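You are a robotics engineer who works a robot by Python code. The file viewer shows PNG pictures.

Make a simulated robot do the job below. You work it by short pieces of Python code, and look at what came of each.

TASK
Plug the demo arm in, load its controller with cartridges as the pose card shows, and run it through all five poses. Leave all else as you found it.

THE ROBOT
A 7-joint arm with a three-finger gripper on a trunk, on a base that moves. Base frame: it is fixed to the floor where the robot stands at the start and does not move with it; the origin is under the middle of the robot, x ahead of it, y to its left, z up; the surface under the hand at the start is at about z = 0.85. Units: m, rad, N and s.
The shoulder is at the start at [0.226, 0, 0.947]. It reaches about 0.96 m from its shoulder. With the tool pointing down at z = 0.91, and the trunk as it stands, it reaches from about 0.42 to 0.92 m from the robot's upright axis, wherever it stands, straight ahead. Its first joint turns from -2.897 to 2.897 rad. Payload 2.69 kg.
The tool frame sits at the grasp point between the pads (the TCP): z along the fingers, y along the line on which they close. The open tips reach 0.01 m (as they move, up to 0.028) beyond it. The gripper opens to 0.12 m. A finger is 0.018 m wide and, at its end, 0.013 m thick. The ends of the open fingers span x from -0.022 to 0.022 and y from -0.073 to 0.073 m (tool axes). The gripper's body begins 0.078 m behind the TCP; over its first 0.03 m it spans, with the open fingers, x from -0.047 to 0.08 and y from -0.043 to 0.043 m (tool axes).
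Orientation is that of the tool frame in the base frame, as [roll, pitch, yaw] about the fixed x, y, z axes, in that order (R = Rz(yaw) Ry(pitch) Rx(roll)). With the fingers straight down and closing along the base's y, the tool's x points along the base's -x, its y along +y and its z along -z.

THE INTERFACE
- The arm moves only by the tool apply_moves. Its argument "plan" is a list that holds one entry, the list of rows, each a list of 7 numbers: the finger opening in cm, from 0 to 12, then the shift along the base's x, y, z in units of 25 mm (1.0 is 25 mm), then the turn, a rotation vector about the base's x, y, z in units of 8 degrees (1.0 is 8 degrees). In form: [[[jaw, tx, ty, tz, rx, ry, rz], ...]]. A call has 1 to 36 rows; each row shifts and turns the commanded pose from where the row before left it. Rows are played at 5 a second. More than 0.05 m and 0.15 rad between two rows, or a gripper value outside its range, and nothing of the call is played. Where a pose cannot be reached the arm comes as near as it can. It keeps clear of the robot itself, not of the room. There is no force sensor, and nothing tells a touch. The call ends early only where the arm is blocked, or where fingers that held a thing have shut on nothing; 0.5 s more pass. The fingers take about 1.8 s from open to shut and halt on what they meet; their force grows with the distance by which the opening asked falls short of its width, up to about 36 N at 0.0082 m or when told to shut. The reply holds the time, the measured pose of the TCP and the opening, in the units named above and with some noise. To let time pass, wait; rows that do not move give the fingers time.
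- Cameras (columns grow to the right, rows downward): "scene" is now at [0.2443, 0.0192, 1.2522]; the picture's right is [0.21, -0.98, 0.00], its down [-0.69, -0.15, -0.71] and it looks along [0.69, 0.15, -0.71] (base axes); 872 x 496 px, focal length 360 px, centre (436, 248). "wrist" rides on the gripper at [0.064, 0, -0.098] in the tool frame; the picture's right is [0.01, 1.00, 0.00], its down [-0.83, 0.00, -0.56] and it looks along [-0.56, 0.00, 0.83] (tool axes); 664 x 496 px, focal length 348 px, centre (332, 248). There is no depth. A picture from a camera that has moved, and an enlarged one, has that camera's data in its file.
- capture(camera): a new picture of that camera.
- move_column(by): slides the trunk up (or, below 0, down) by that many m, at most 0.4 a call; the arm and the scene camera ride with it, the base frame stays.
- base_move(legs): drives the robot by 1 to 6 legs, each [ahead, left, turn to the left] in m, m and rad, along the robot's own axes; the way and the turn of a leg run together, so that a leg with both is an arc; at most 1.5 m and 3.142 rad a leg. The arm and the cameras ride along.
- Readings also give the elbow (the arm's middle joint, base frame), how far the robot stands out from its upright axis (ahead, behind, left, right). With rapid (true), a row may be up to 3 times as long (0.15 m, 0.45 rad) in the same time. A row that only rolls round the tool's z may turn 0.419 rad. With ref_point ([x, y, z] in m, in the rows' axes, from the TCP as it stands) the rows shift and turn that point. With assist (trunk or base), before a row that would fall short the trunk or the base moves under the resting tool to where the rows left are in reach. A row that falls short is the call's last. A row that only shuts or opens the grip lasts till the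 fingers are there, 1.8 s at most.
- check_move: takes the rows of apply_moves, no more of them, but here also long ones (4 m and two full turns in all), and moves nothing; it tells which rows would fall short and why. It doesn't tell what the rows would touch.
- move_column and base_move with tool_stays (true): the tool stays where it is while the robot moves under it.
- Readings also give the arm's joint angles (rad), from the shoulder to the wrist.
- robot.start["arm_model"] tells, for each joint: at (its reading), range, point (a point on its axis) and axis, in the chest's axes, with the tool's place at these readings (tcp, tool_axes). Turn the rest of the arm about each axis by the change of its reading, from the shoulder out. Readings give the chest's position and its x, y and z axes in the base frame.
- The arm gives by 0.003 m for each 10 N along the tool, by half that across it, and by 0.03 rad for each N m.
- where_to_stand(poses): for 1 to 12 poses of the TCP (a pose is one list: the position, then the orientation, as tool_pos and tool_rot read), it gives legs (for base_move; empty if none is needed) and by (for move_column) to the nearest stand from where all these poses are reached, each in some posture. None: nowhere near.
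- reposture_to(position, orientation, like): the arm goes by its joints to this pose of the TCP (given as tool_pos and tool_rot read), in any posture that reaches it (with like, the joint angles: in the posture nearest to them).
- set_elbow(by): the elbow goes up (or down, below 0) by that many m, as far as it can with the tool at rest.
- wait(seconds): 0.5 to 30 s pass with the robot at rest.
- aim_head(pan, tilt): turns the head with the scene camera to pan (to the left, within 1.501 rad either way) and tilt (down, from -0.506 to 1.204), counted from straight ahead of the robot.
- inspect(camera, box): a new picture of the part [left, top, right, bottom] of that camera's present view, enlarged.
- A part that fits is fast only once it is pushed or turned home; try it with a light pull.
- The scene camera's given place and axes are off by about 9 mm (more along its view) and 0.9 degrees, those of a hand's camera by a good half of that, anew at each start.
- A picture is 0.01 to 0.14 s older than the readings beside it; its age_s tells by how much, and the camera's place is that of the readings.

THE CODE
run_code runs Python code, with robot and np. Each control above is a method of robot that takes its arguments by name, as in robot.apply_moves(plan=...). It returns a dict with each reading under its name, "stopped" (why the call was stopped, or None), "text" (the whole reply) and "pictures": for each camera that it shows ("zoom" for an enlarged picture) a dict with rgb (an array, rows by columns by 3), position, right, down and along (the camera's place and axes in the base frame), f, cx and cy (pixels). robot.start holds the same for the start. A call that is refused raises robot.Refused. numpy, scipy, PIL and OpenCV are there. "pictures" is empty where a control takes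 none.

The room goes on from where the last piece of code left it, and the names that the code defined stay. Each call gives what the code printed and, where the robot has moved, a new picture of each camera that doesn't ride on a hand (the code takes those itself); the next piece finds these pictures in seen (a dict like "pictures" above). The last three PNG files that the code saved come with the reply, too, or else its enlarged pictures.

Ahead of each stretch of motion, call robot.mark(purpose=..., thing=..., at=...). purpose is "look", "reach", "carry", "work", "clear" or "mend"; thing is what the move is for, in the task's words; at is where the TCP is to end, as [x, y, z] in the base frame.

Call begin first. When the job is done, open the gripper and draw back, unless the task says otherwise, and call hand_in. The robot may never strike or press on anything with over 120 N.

Request:
begin()

```text
The code runs in /workdir/runs/start0.
clock: 0.0
tool_pos: [0.5501, 0.4141, 0.9823]
tool_rot: [-3.141, -0.001, 3.141]
finger_gap: 0.1201
joint angles: [-0.108, 2.021, -1.353, 1.422, -1.141, 1.829, -1.504]
elbow: [0.5413, 0.0681, 1.1117]
trunk travel left (down, up): [-0.524, 0.089]
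robot x, y, heading: [-0.0014, -0.0003, 0.003]
stands out: [0.625, 0.306, 0.496, 0.306]
chest position: [0.1256, -0.0006, 0.9482]
chest axes: [[1.0, 0.0, 0.0], [0.0, 1.0, 0.0], [0.0, 0.0, 1.0]]
head pan, tilt: [0.215, 0.785]
at 0 s; pictures: scene
```

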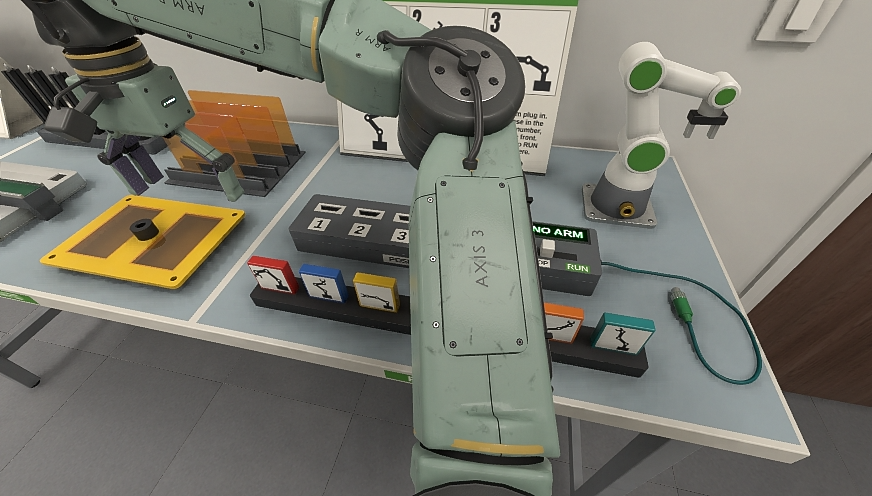

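```python
from PIL import Image
import json
s=robot.start
print({k:v for k,v in s.items() if k not in('pictures','text')})
print({k:v for k,v in s['pictures']['scene'].items() if k!='rgb'})
def save(p,n):
    Image.fromarray(np.asarray(p['rgb']).astype(np.uint8)).save(n)
w=robot.capture(camera='wrist')
print(w['text'])
save(w['pictures']['wrist'],'w0.png')
print({k:v for k,v in w['pictures']['wrist'].items() if k!='rgb'})
z=robot.inspect(camera='scene',box=[520,180,800,400])
save(z['pictures']['zoom'],'z0.png')
print({k:v for k,v in z['pictures']['zoom'].items() if k!='rgb'})
```

```text
{'stopped': None, 'clock': 0.0, 'tool_pos': [0.5501, 0.4141, 0.9823], 'tool_rot': [-3.141, -0.001, 3.141], 'finger_gap': 0.1201, 'joint angles': [-0.108, 2.021, -1.353, 1.422, -1.141, 1.829, -1.504], 'elbow': [0.5413, 0.0681, 1.1117], 'trunk travel left (down, up)': [-0.524, 0.089], 'robot x, y, heading': [-0.0014, -0.0003, 0.003], 'stands out': [0.625, 0.306, 0.496, 0.306], 'chest position': [0.1256, -0.0006, 0.9482], 'chest axes': [[1.0, 0.0, 0.0], [0.0, 1.0, 0.0], [0.0, 0.0, 1.0]], 'head pan, tilt': [0.215, 0.785], 'arm_model': {'at': [-0.10891, 2.02144, -1.35333, 1.42262, -1.1411, 1.8298, -1.5036], 'range': [[-2.86234, 2.86234], [-1.15192, 2.16421], [-2.56563, 2.56563], [0.03491, 2.56563], [-2.86234, 2.86234], [-2.00713, 2.00713], [-3.00197, 3.00197]], 'point': [[0.1, 0.0, 0.1], [0.1, 0.0, 0.0], [0.1966, 0.0106, 0.047], [0.4151, 0.0691, 0.1637], [0.4399, 0.1786, 0.2074], [0.4239, 0.4147, 0.2701], [0.4239, 0.4147, 0.2001]], 'axis': [[0.0, 0.0, -1.0], [0.1086, -0.9941, 0.0], [0.8948, 0.0978, 0.4356], [-0.3994, -0.2607, 0.879], [-0.0652, 0.9644, 0.2564], [-0.9977, -0.0676, 0.0006], [-0.0006, 0.0003, -1.0]], 'slides': [False, False, False, False, False, False, False], 'tcp': [0.4238, 0.4147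, 0.0347], 'tool_axes': [[-1.0, -0.0004, 0.0006], [-0.0004, 1.0, 0.0003], [-0.0006, 0.0003, -1.0]]}}
{'position': array([0.2443, 0.0192, 1.2522]), 'right': array([ 0.2126, -0.9771,  0.    ]), 'down': array([-0.6909, -0.1503, -0.7072]), 'along': array([ 0.691 ,  0.1504, -0.7071]), 'f': 359.8, 'cx': 436.0, 'cy': 248.0, 'age_s': 0.021}
taken
{'position': array([0.4863, 0.4146, 1.0803]), 'right': array([-0.0055,  1.    ,  0.0016]), 'down': array([0.8326, 0.0037, 0.5539]), 'along': array([ 0.5539,  0.0044, -0.8326]), 'f': 348.1, 'cx': 332.0, 'cy': 248.0, 'age_s': 0.046}
{'position': array([0.2443, 0.0192, 1.2522]), 'right': array([ 0.2126, -0.9771,  0.    ]), 'down': array([-0.6909, -0.1503, -0.7072]), 'along': array([ 0.691 ,  0.1504, -0.7071]), 'f': 811.3, 'cx': -69.0, 'cy': 153.3, 'age_s': 0.021}
at 0 s; pictures: w0.png, z0.png
```

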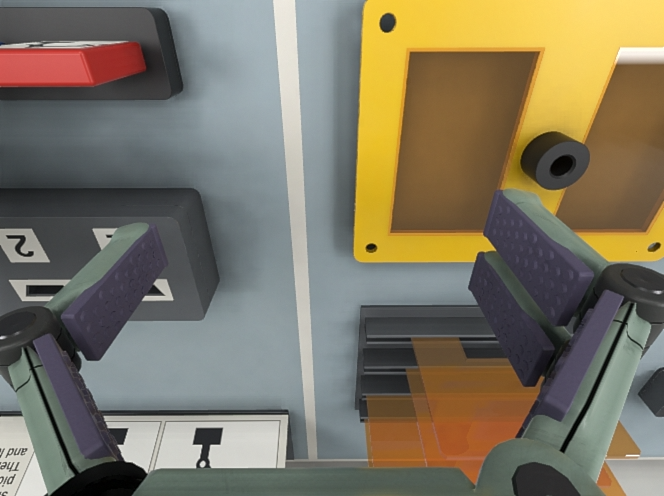

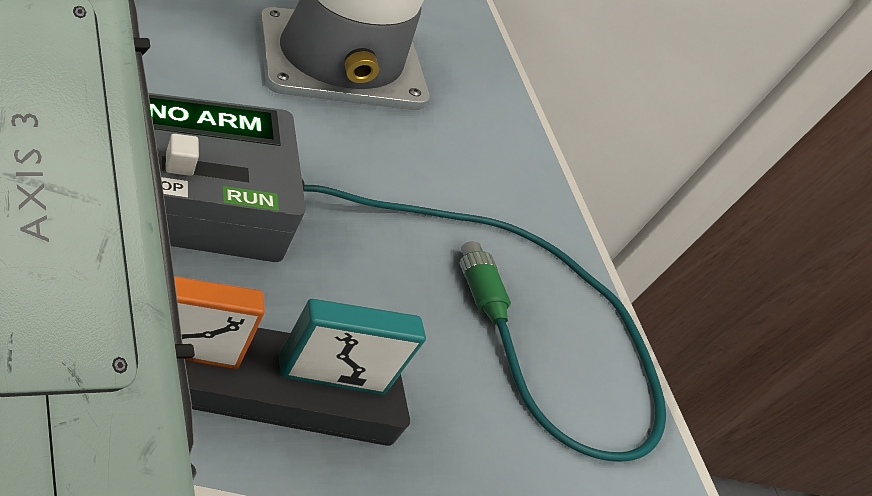

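```python
def ray(p,u,v):
    d=np.array(p['along'])+(u-p['cx'])/p['f']*np.array(p['right'])+(v-p['cy'])/p['f']*np.array(p['down'])
    return np.array(p['position']),d/np.linalg.norm(d)
def onz(p,u,v,z):
    o,d=ray(p,u,v); return o+d*(z-o[2])/d[2]
def proj(p,X):
    r=np.array(X)-p['position']; a=r@p['along']
    return np.array([p['cx']+p['f']*(r@p['right'])/a,p['cy']+p['f']*(r@p['down'])/a])
def tri(*obs):
    A=np.zeros((3,3));b=np.zeros(3)
    for p,u,v in obs:
        o,d=ray(p,u,v);M=np.eye(3)-np.outer(d,d);A+=M;b+=M@o
    X=np.linalg.solve(A,b)
    return X,[np.round(proj(p,X)-[u,v],1) for p,u,v in obs]
np.set_printoptions(precision=4,suppress=True)
S0=s['pictures']['scene'];W0=w['pictures']['wrist']
for n,(u,v,zz) in dict(plugtip=(674,289,.86),plugend=(688,320,.86),sock=(627,211,.875),bl=(585,217,.855),br=(657,226,.855),tabFR=(809,458,.85),tabF=(200,330,.85),ctlFR=(591,296,.85),ctlFL=(297,250,.85),rackFR=(641,378,.85),rackFL=(255,305,.85),cardL=(340,153,.85),cardR=(548,176,.85)).items():
    print(n,onz(S0,u,v,zz))
def zoom(cam,box,n):
    z=robot.inspect(camera=cam,box=box)['pictures']['zoom'];save(z,n);return z
Z1=zoom('scene',[620,270,765,352],'z1.png')
Z2=zoom('scene',[550,160,695,242],'z2.png')
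Z3=zoom('scene',[230,190,450,330],'z3.png')
```

```text
plugtip [ 0.6192 -0.2363  0.86  ]
plugend [ 0.5686 -0.2415  0.86  ]
sock [ 0.7645 -0.1906  0.875 ]
bl [ 0.7598 -0.1291  0.855 ]
br [ 0.7611 -0.2444  0.855 ]
tabFR [ 0.4268 -0.3221  0.85  ]
tabF [0.4269 0.3699 0.85  ]
ctlFR [ 0.5908 -0.1266  0.85  ]
ctlFL [0.5865 0.3173 0.85  ]
rackFR [ 0.4793 -0.1733  0.85  ]
rackFL [0.4773 0.3227 0.85  ]
cardL [0.8755 0.3676 0.85  ]
cardR [ 0.8811 -0.0688  0.85  ]
at 0 s; pictures: z1.png, z2.png, z3.png
```

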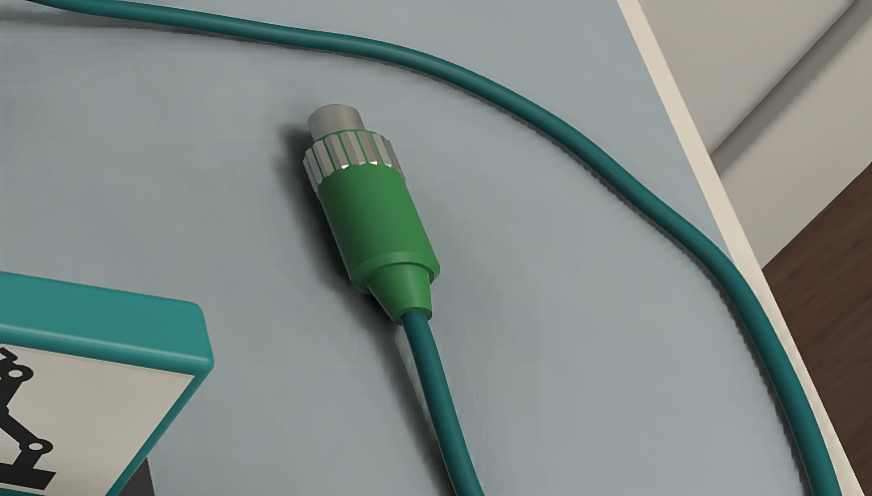

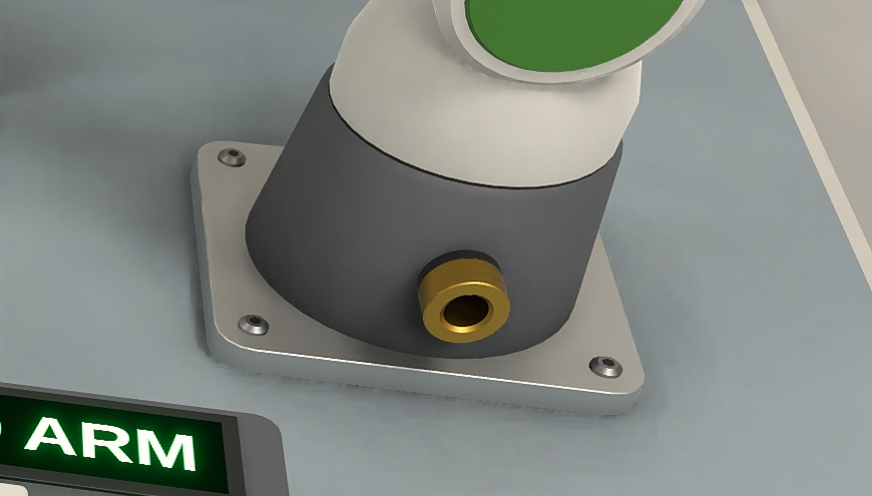

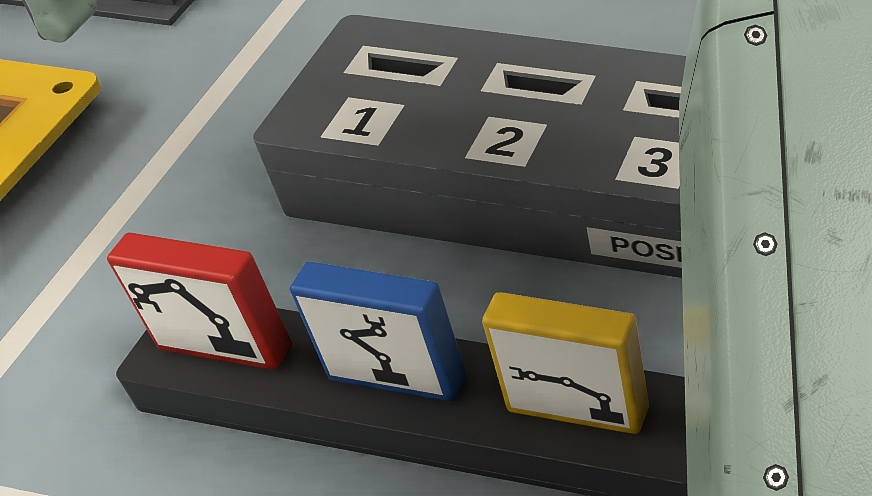

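```python
from scipy.spatial.transform import Rotation as Rot, Slerp
def ony(p,u,v,y):
    o,d=ray(p,u,v); return o+d*(y-o[1])/d[1]
def onx(p,u,v,x):
    o,d=ray(p,u,v); return o+d*(x-o[0])/d[0]
for uv in [(232,156),(253,323),(606,365)]: print('screw',onz(Z2,*uv,0.86))
for x in (0.74,0.75,0.76,0.77,0.78): print(x,'sock',onx(Z2,466,312,x),'cap',onx(S0,646,156,x),'elb',onx(S0,646,76,x))
for uv in [(333,116),(352,160),(398,268),(415,315)]: print('plug',onz(Z1,*uv,0.86))
print(onz(Z1,340,250,.86)-onz(Z1,425,225,.86))
RD=np.diag([-1.,1,-1])
def Rt(tilt=0,yaw=0):
    # tilt>0: fingers point forward (+x)
    return Rot.from_euler('z',yaw,degrees=True).as_matrix()@Rot.from_euler('y',-tilt,degrees=True).as_matrix()@RD
print(Rt(20))
class C: pass
cur=C(); cur.p=np.array(s['tool_pos']); cur.R=Rot.from_euler('xyz',s['tool_rot']).as_matrix(); cur.j=12.0
def plan(wps,vmax=0.04,wmax=0.10,acc=0.014,blend=0.03,vend=None):
    """wps: list of (pos,R or None,jaw or None). Rounded polyline, eased speed."""
    P=[cur.p.copy()];Rs=[cur.R];J=[cur.j]
    for p,R,j in wps:
        P.append(np.array(p,float));Rs.append(Rs[-1] if R is None else R);J.append(J[-1] if j is None else j)
    P=np.array(P);RR=Rot.from_matrix(np.array(Rs))
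    L=[max(np.linalg.norm(P[i+1]-P[i]),(RR[i+1]*RR[i].inv()).magnitude()*vmax/wmax,1e-5) for i in range(len(P)-1)]
    Sx=np.r_[0,np.cumsum(L)];sl=Slerp(Sx,RR)
    lin=lambda t:np.array([np.interp(t,Sx,P[:,k]) for k in range(3)])
    def at(t):
        for i in range(1,len(P)-1):
            b=min(blend,L[i-1]/2,L[i]/2)
            if abs(t-Sx[i])<b:
                u=(t-Sx[i]+b)/(2*b)
                return (1-u)**2*lin(Sx[i]-b)+2*u*(1-u)*P[i]+u*u*lin(Sx[i]+b)
        return lin(t)
    n=1
    while True:
        k=np.arange(n);v=np.minimum(vmax,np.minimum((k+0.6)*acc,(n-k-0.4)*acc))
        if v.sum()>=Sx[-1]:break
        n+=1
    T=np.minimum(np.cumsum(v)/v.sum()*Sx[-1],Sx[-1])
    rows=[];pp=P[0];rp=RR[0]
    for t in T:
        p=at(t);r=sl(t)
        rows.append([float(np.interp(t,Sx,J))]+list((p-pp)/0.025)+list((r*rp.inv()).as_rotvec(degrees=True)/8))
        pp=p;rp=r
    return [[float(x) for x in r] for r in rows],(P[-1],Rs[-1],J[-1])
def rep(r):
    Rm=Rot.from_euler('xyz',r['tool_rot'])
    print('stopped',r['stopped'],'| pos',r['tool_pos'],'err',np.round((np.array(r['tool_pos'])-cur.p)*1000,1),'rot err deg',np.round((Rm*Rot.from_matrix(cur.R).inv()).as_rotvec(degrees=True),2),'gap',r['finger_gap'],'\n  q',r['joint angles'],'elbow',r['elbow'],'chest',r['chest position'],'t',r['clock'])
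def go(wps,**k):
    global last
    rows,(p,R,j)=plan(wps,**k)
    r=robot.apply_moves(plan=[rows]);cur.p,cur.R,cur.j=p,R,j;last=r
    print(len(rows),'rows');rep(r);return r
def chk(wps,**k):
    rows,_=plan(wps,**k);print(len(rows),robot.check_move(plan=[rows])['text'])
chk([((0.54,0.30,1.02),None,None),((0.54,-0.15,1.02),Rt(20,5),7),((0.555,-0.24,0.97),None,6)])
```

```text
screw [ 0.8485 -0.1404  0.86  ]
screw [ 0.7655 -0.1397  0.86  ]
screw [ 0.7673 -0.2338  0.86  ]
0.74 sock [ 0.74   -0.1818  0.8916] cap [ 0.74   -0.1715  0.9892] elb [ 0.74   -0.1314  1.0925]
0.75 sock [ 0.75   -0.1859  0.8844] cap [ 0.75   -0.1753  0.9839] elb [ 0.75   -0.1345  1.0893]
0.76 sock [ 0.76   -0.1899  0.8771] cap [ 0.76   -0.1792  0.9785] elb [ 0.76   -0.1375  1.086 ]
0.77 sock [ 0.77   -0.194   0.8698] cap [ 0.77   -0.183   0.9732] elb [ 0.77   -0.1405  1.0828]
0.78 sock [ 0.78   -0.198   0.8626] cap [ 0.78   -0.1868  0.9679] elb [ 0.78   -0.1436  1.0796]
plug [ 0.6195 -0.238   0.86  ]
plug [ 0.6068 -0.2391  0.86  ]
plug [ 0.5775 -0.2415  0.86  ]
plug [ 0.5654 -0.2418  0.86  ]
[-0.0111  0.0199  0.    ]
[[-0.9397  0.      0.342 ]
 [ 0.      1.      0.    ]
 [-0.342   0.     -0.9397]]
20 every row is in reach
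at 0 s; pictures: scene
```

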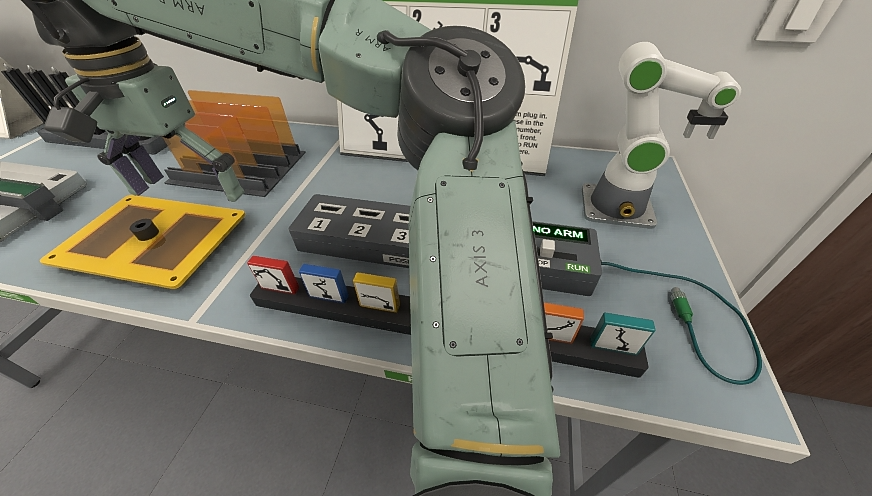

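```python
robot.mark(purpose='reach',thing='plug of the demo arm',at=[0.59,-0.24,0.87])
r=go([((0.55,0.28,1.01),None,None),((0.55,-0.17,1.01),Rt(17,3),7),((0.552,-0.243,0.97),Rt(20,4),5.5)],blend=0.05)
W1=robot.capture(camera='wrist')['pictures']['wrist'];save(W1,'w1.png')
print(r['pictures'].keys())
```

```text
20 rows
stopped None | pos [0.5497, -0.2439, 0.9669] err [-2.3 -0.9 -3.1] rot err deg [ 0.19  0.02 -0.06] gap 0.0563 
  q [1.765, 1.644, -0.906, 2.079, -1.265, 1.77, -2.8] elbow [0.1832, -0.3553, 0.9963] chest [0.1255, 0.0004, 0.9475] t 4.5
dict_keys([])
at 4 s; pictures: scene, w1.png
```

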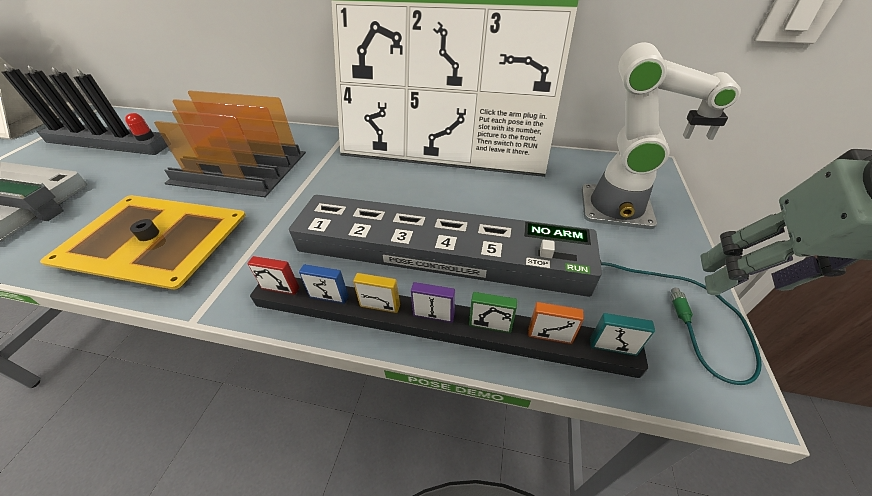

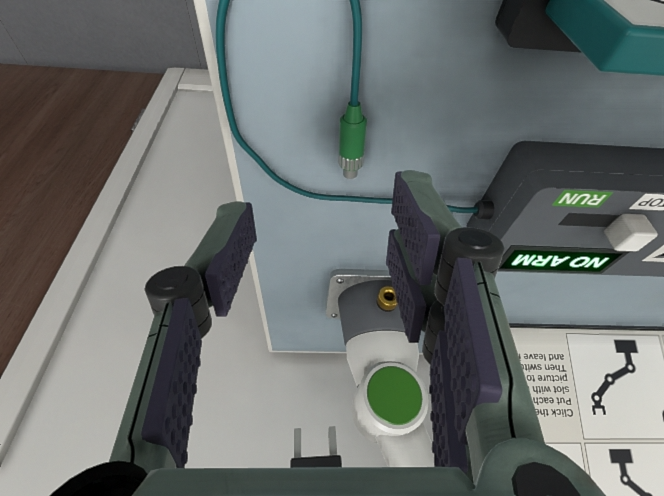

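```python
S1=seen['scene']
ZC=zoom('scene',[320,0,600,180],'z1.png')
ZA=zoom('scene',[240,225,470,345],'z2.png')
ZB=zoom('scene',[440,265,670,385],'z3.png')
```

```text
at 4 s; pictures: z1.png, z2.png, z3.png
```

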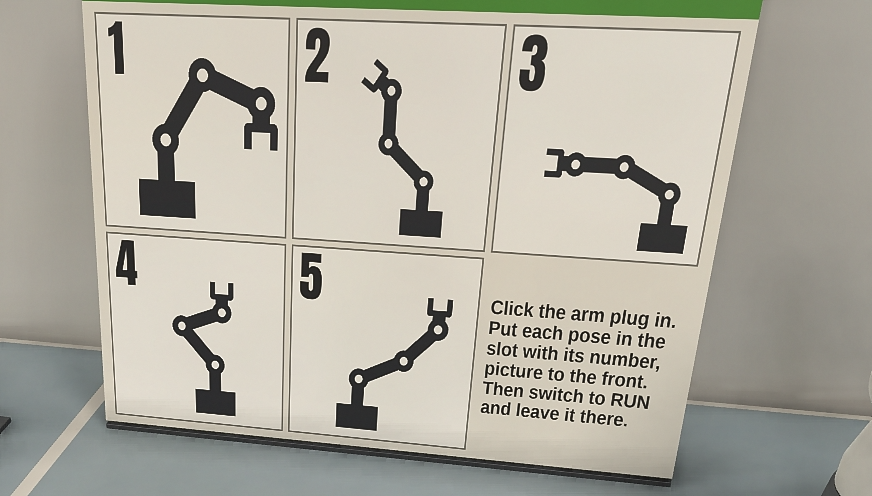

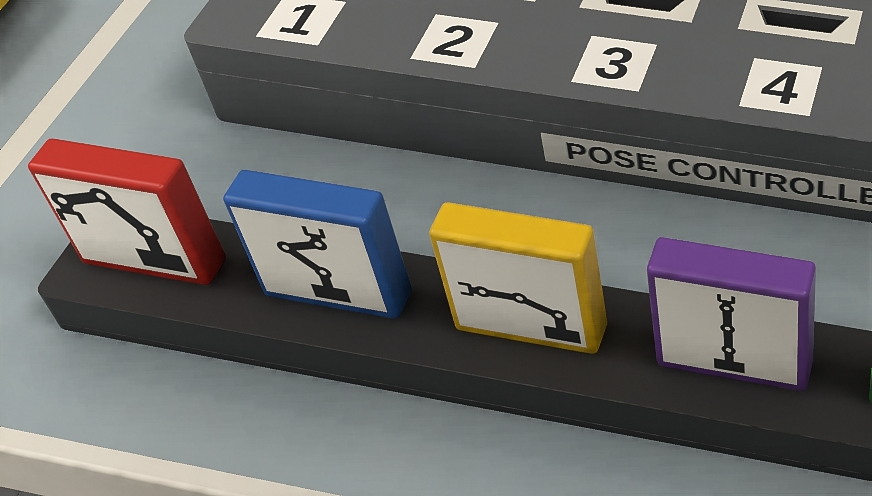

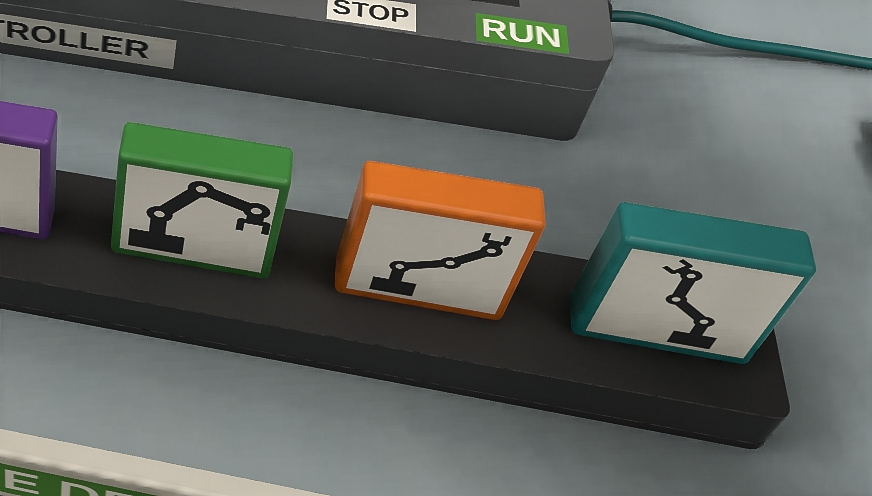

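```python
import cv2,time
from PIL import ImageDraw
def hires(cam,n=4):
    base=robot.capture(camera=cam);p=base['pictures'][cam];H,Wd=p['rgb'].shape[:2]
    big=np.zeros((H*n,Wd*n,3),np.uint8)
    for i in range(n):
        for j in range(n):
            z=robot.inspect(camera=cam,box=[j*Wd//n,i*H//n,(j+1)*Wd//n,(i+1)*H//n])['pictures']['zoom']
            if (i,j) in((0,0),(1,1)):print(z['rgb'].shape,z['f'],z['cx'],z['cy'])
            im=np.asarray(z['rgb']).astype(np.uint8)
            if im.shape[:2]!=(H,Wd): im=cv2.resize(im,(Wd,H),interpolation=cv2.INTER_AREA)
            big[i*H:(i+1)*H,j*Wd:(j+1)*Wd]=im
    q=dict(p);q['big']=big;q['n']=n;q['cam']=cam
    return q
def crop(p,box,name,w=1000,marks=(),grid=10):
    n=p['n'];l,t,r_,b=box
    im=Image.fromarray(p['big'][t*n:b*n,l*n:r_*n]);sc=w/(r_-l)
    im=im.resize((w,int(round((b-t)*sc))),Image.LANCZOS);d=ImageDraw.Draw(im)
    for u in range((l//grid+1)*grid,r_,grid):
        d.line([((u-l)*sc,0),((u-l)*sc,8)],fill=(255,0,0));d.text(((u-l)*sc+2,8),str(u),fill=(255,0,0))
    for v in range((t//grid+1)*grid,b,grid):
        d.line([(0,(v-t)*sc),(8,(v-t)*sc)],fill=(255,0,0));d.text((10,(v-t)*sc-5),str(v),fill=(255,0,0))
    for u,v in marks:
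        x,y=(u-l)*sc,(v-t)*sc;d.ellipse([x-1.5,y-1.5,x+1.5,y+1.5],fill=(255,0,255))
    im.save(name);print(name,'origin',l,t,'scale',sc)
t0=time.time()
W1=hires('wrist');S1=hires('scene');print(time.time()-t0)
crop(W1,[290,90,415,190],'a.png');crop(W1,[320,255,445,355],'b.png');crop(W1,[464,130,664,290],'c.png')
print({k:v for k,v in W1.items() if k not in('rgb','big')});print({k:v for k,v in S1.items() if k not in('rgb','big')})
```

```text
(496, 664, 3) 1392.5 1328.0 992.0
(496, 664, 3) 1392.5 664.0 496.0
(496, 872, 3) 1439.4 1744.0 992.0
(496, 872, 3) 1439.4 872.0 496.0
21.913667678833008
a.png origin 290 90 scale 8.0
b.png origin 320 255 scale 8.0
c.png origin 464 130 scale 5.0
{'position': array([ 0.4589, -0.2503,  1.0386]), 'right': array([-0.0736,  0.9973,  0.0013]), 'down': array([0.5899, 0.0425, 0.8064]), 'along': array([ 0.8041,  0.0602, -0.5915]), 'f': 348.1, 'cx': 332.0, 'cy': 248.0, 'age_s': 0.037, 'n': 4, 'cam': 'wrist'}
{'position': array([0.2444, 0.0192, 1.2531]), 'right': array([ 0.2127, -0.9771,  0.    ]), 'down': array([-0.6909, -0.1503, -0.7071]), 'along': array([ 0.6909,  0.1504, -0.7071]), 'f': 359.8, 'cx': 436.0, 'cy': 248.0, 'age_s': 0.045, 'n': 4, 'cam': 'scene'}
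at 4 s; pictures: a.png, b.png, c.png
```

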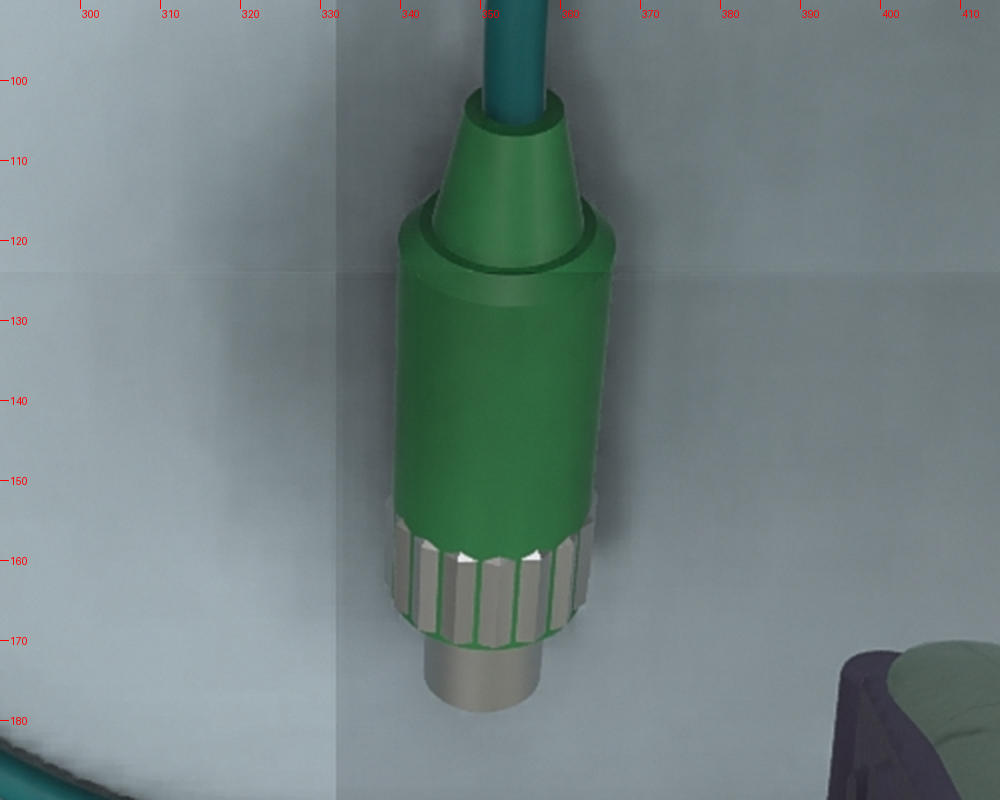

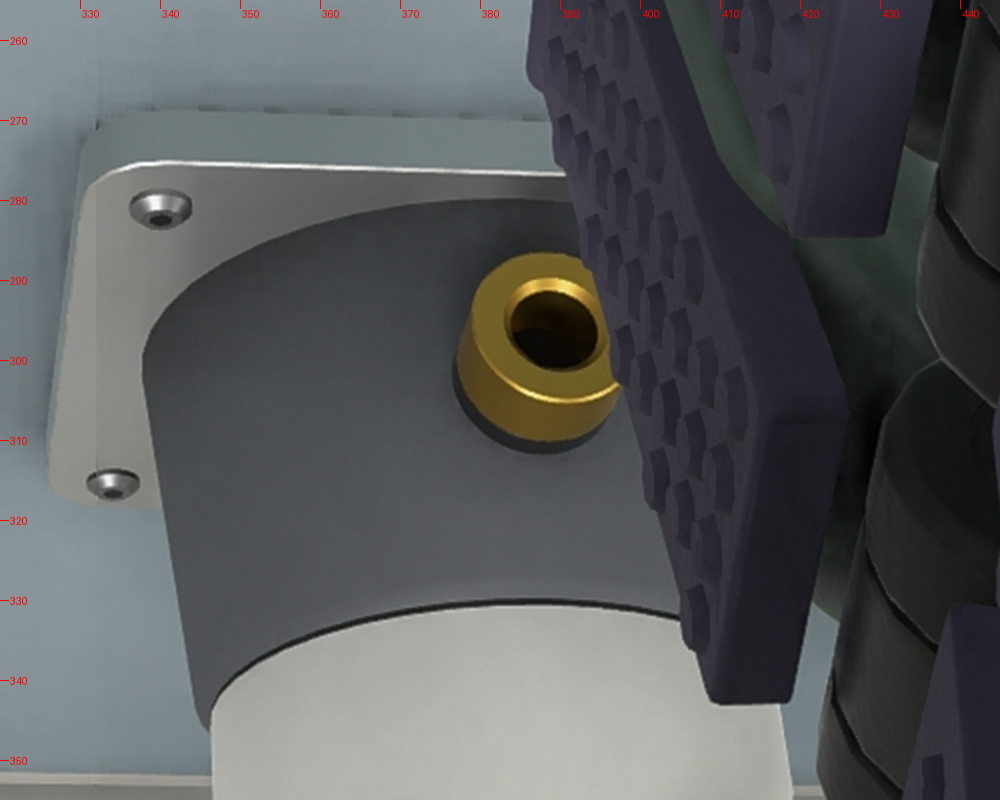

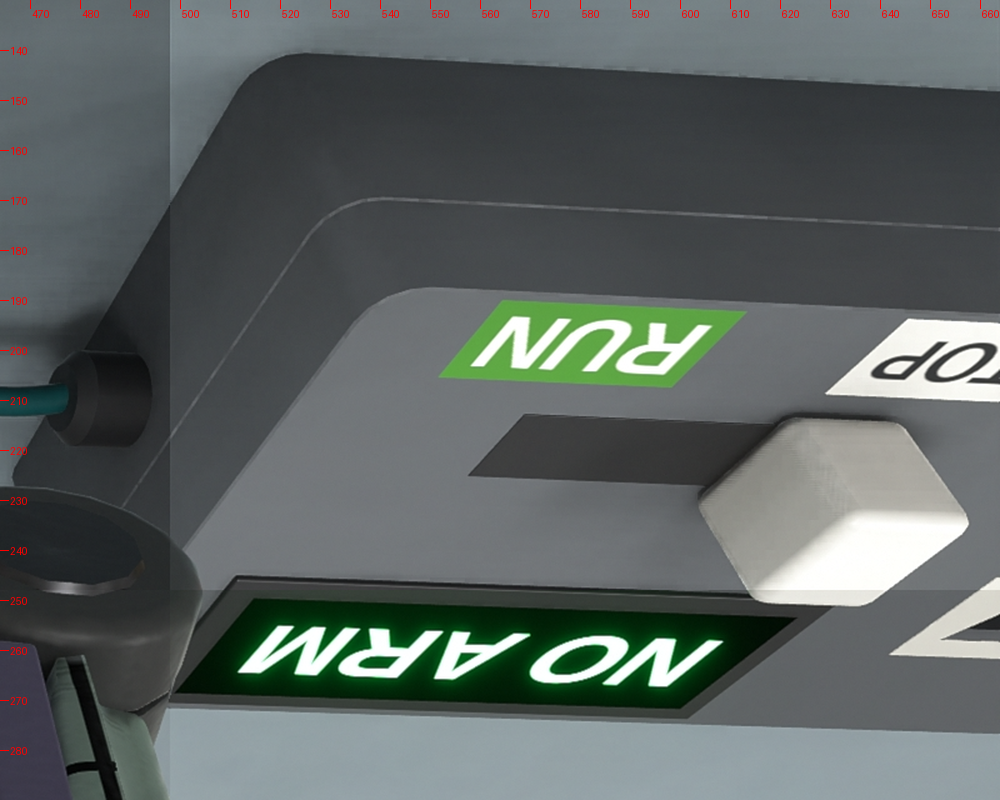

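```python
crop(S1,[640,265,740,335],'a.png');crop(S1,[570,165,670,235],'b.png');crop(S1,[475,210,600,285],'c.png')
```

```text
a.png origin 640 265 scale 10.0
b.png origin 570 165 scale 10.0
c.png origin 475 210 scale 8.0
at 4 s; pictures: a.png, b.png, c.png
```

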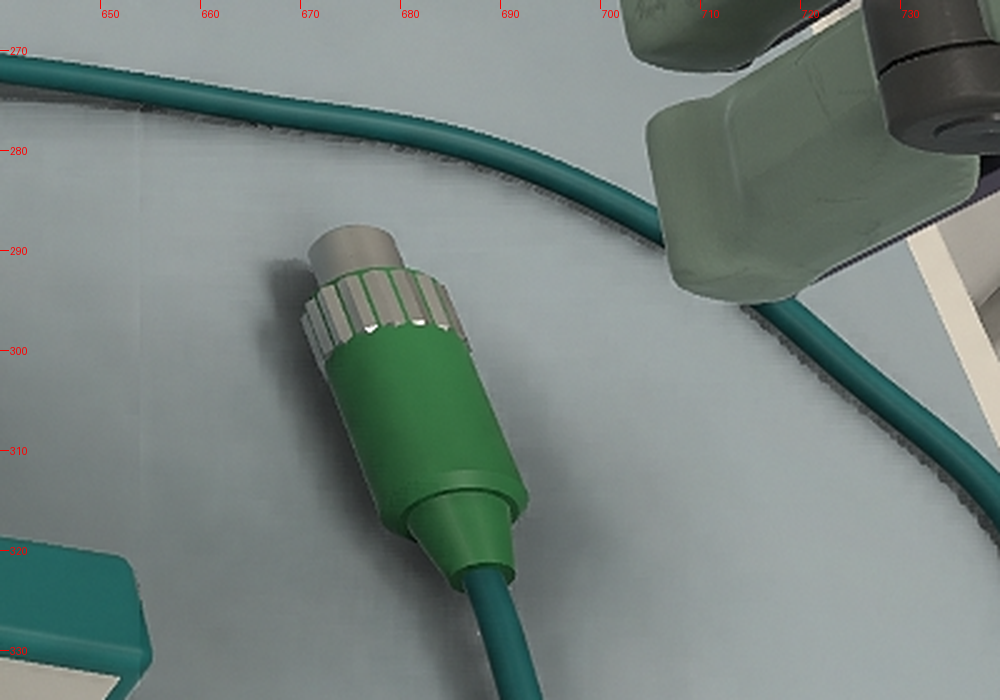

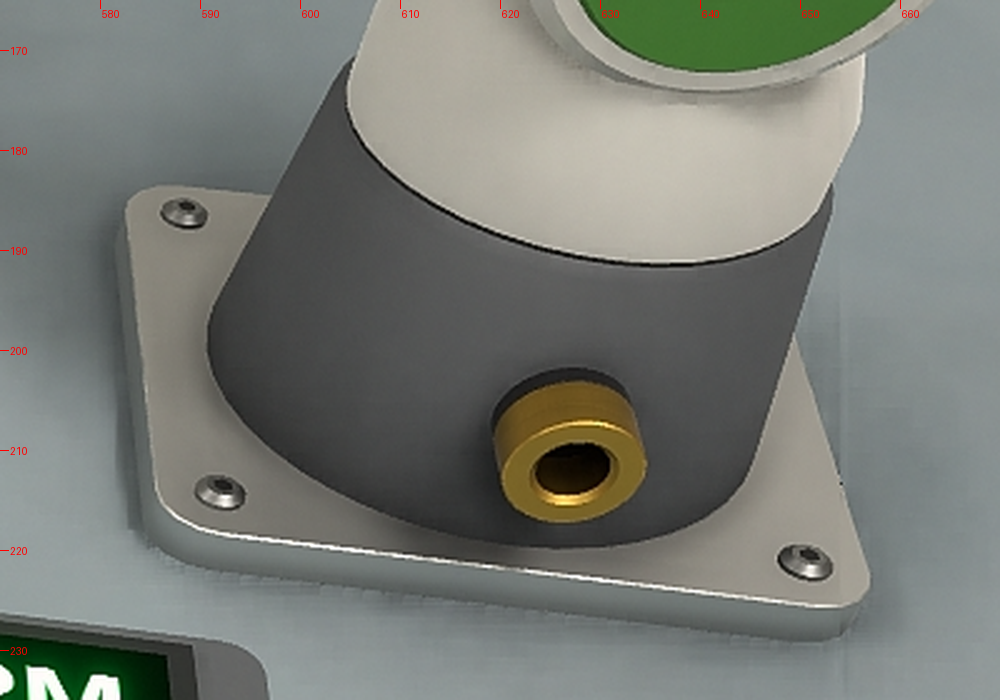

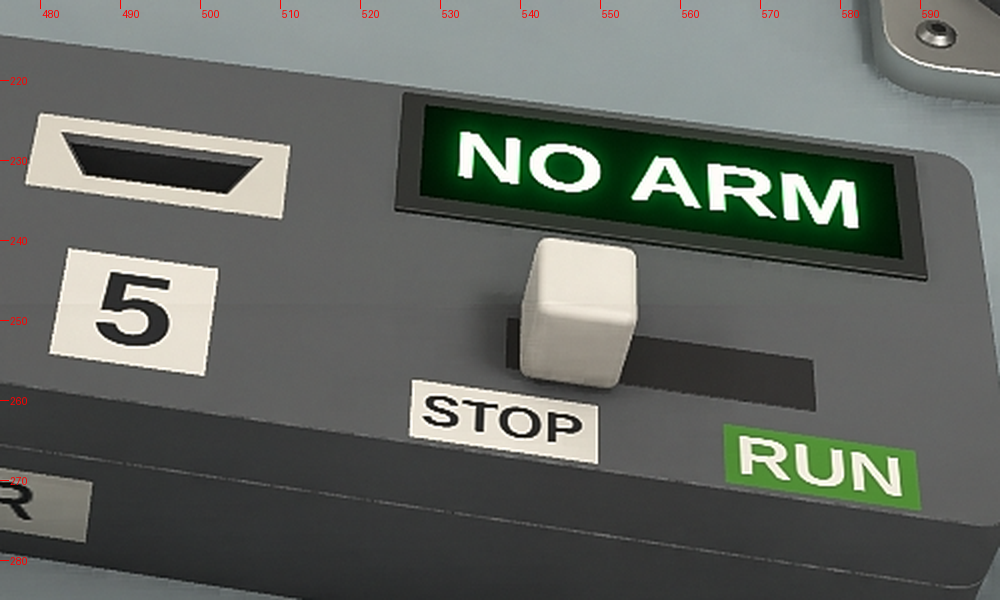

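```python
crop(S1,[385,75,585,185],'d.png');crop(W1,[464,316,664,496],'e.png');crop(S1,[285,185,410,260],'f.png')
```

```text
d.png origin 385 75 scale 5.0
e.png origin 464 316 scale 5.0
f.png origin 285 185 scale 8.0
at 4 s; pictures: d.png, e.png, f.png
```

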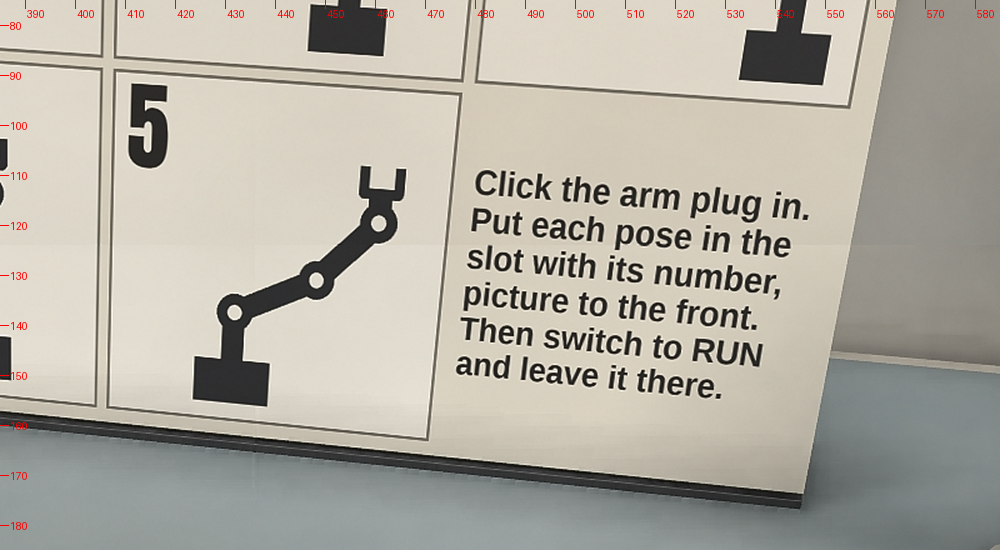

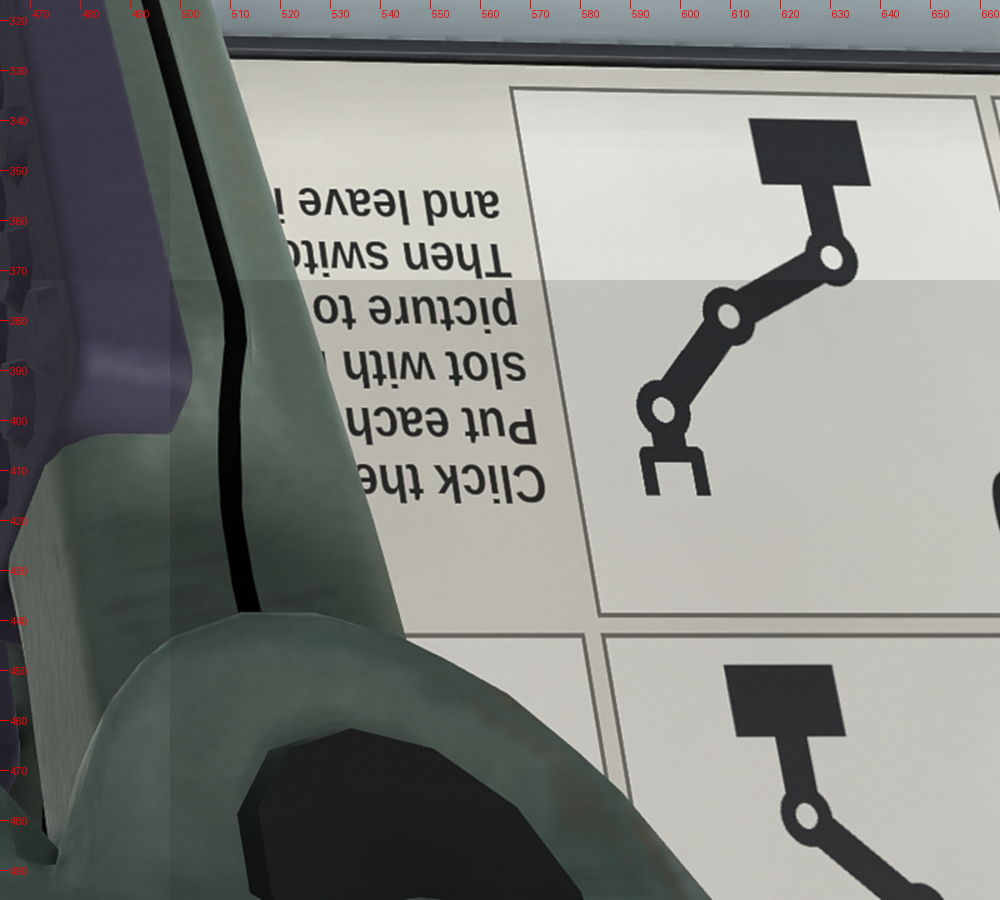

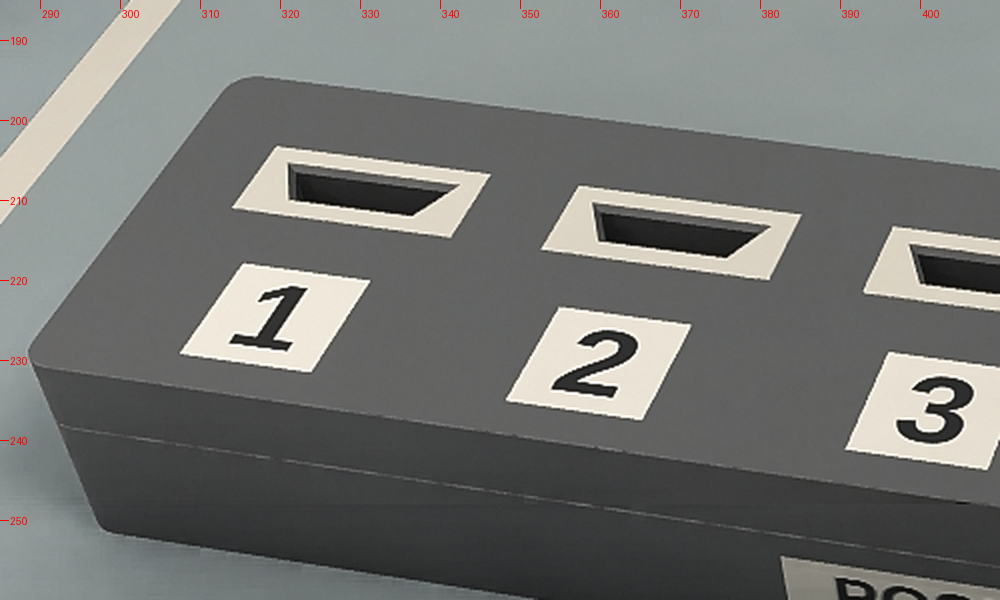

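```python
W0=dict(W0);W0['big']=cv2.resize(np.asarray(W0['rgb']).astype(np.uint8),None,fx=4,fy=4,interpolation=cv2.INTER_CUBIC);W0['n']=4;W0['cam']='wrist'
crop(W0,[0,200,200,330],'g.png');crop(S1,[20,180,270,300],'h.png');crop(W0,[344,0,664,270],'i.png',w=1280)
```

```text
g.png origin 0 200 scale 5.0
h.png origin 20 180 scale 4.0
i.png origin 344 0 scale 4.0
at 4 s; pictures: g.png, h.png, i.png
```

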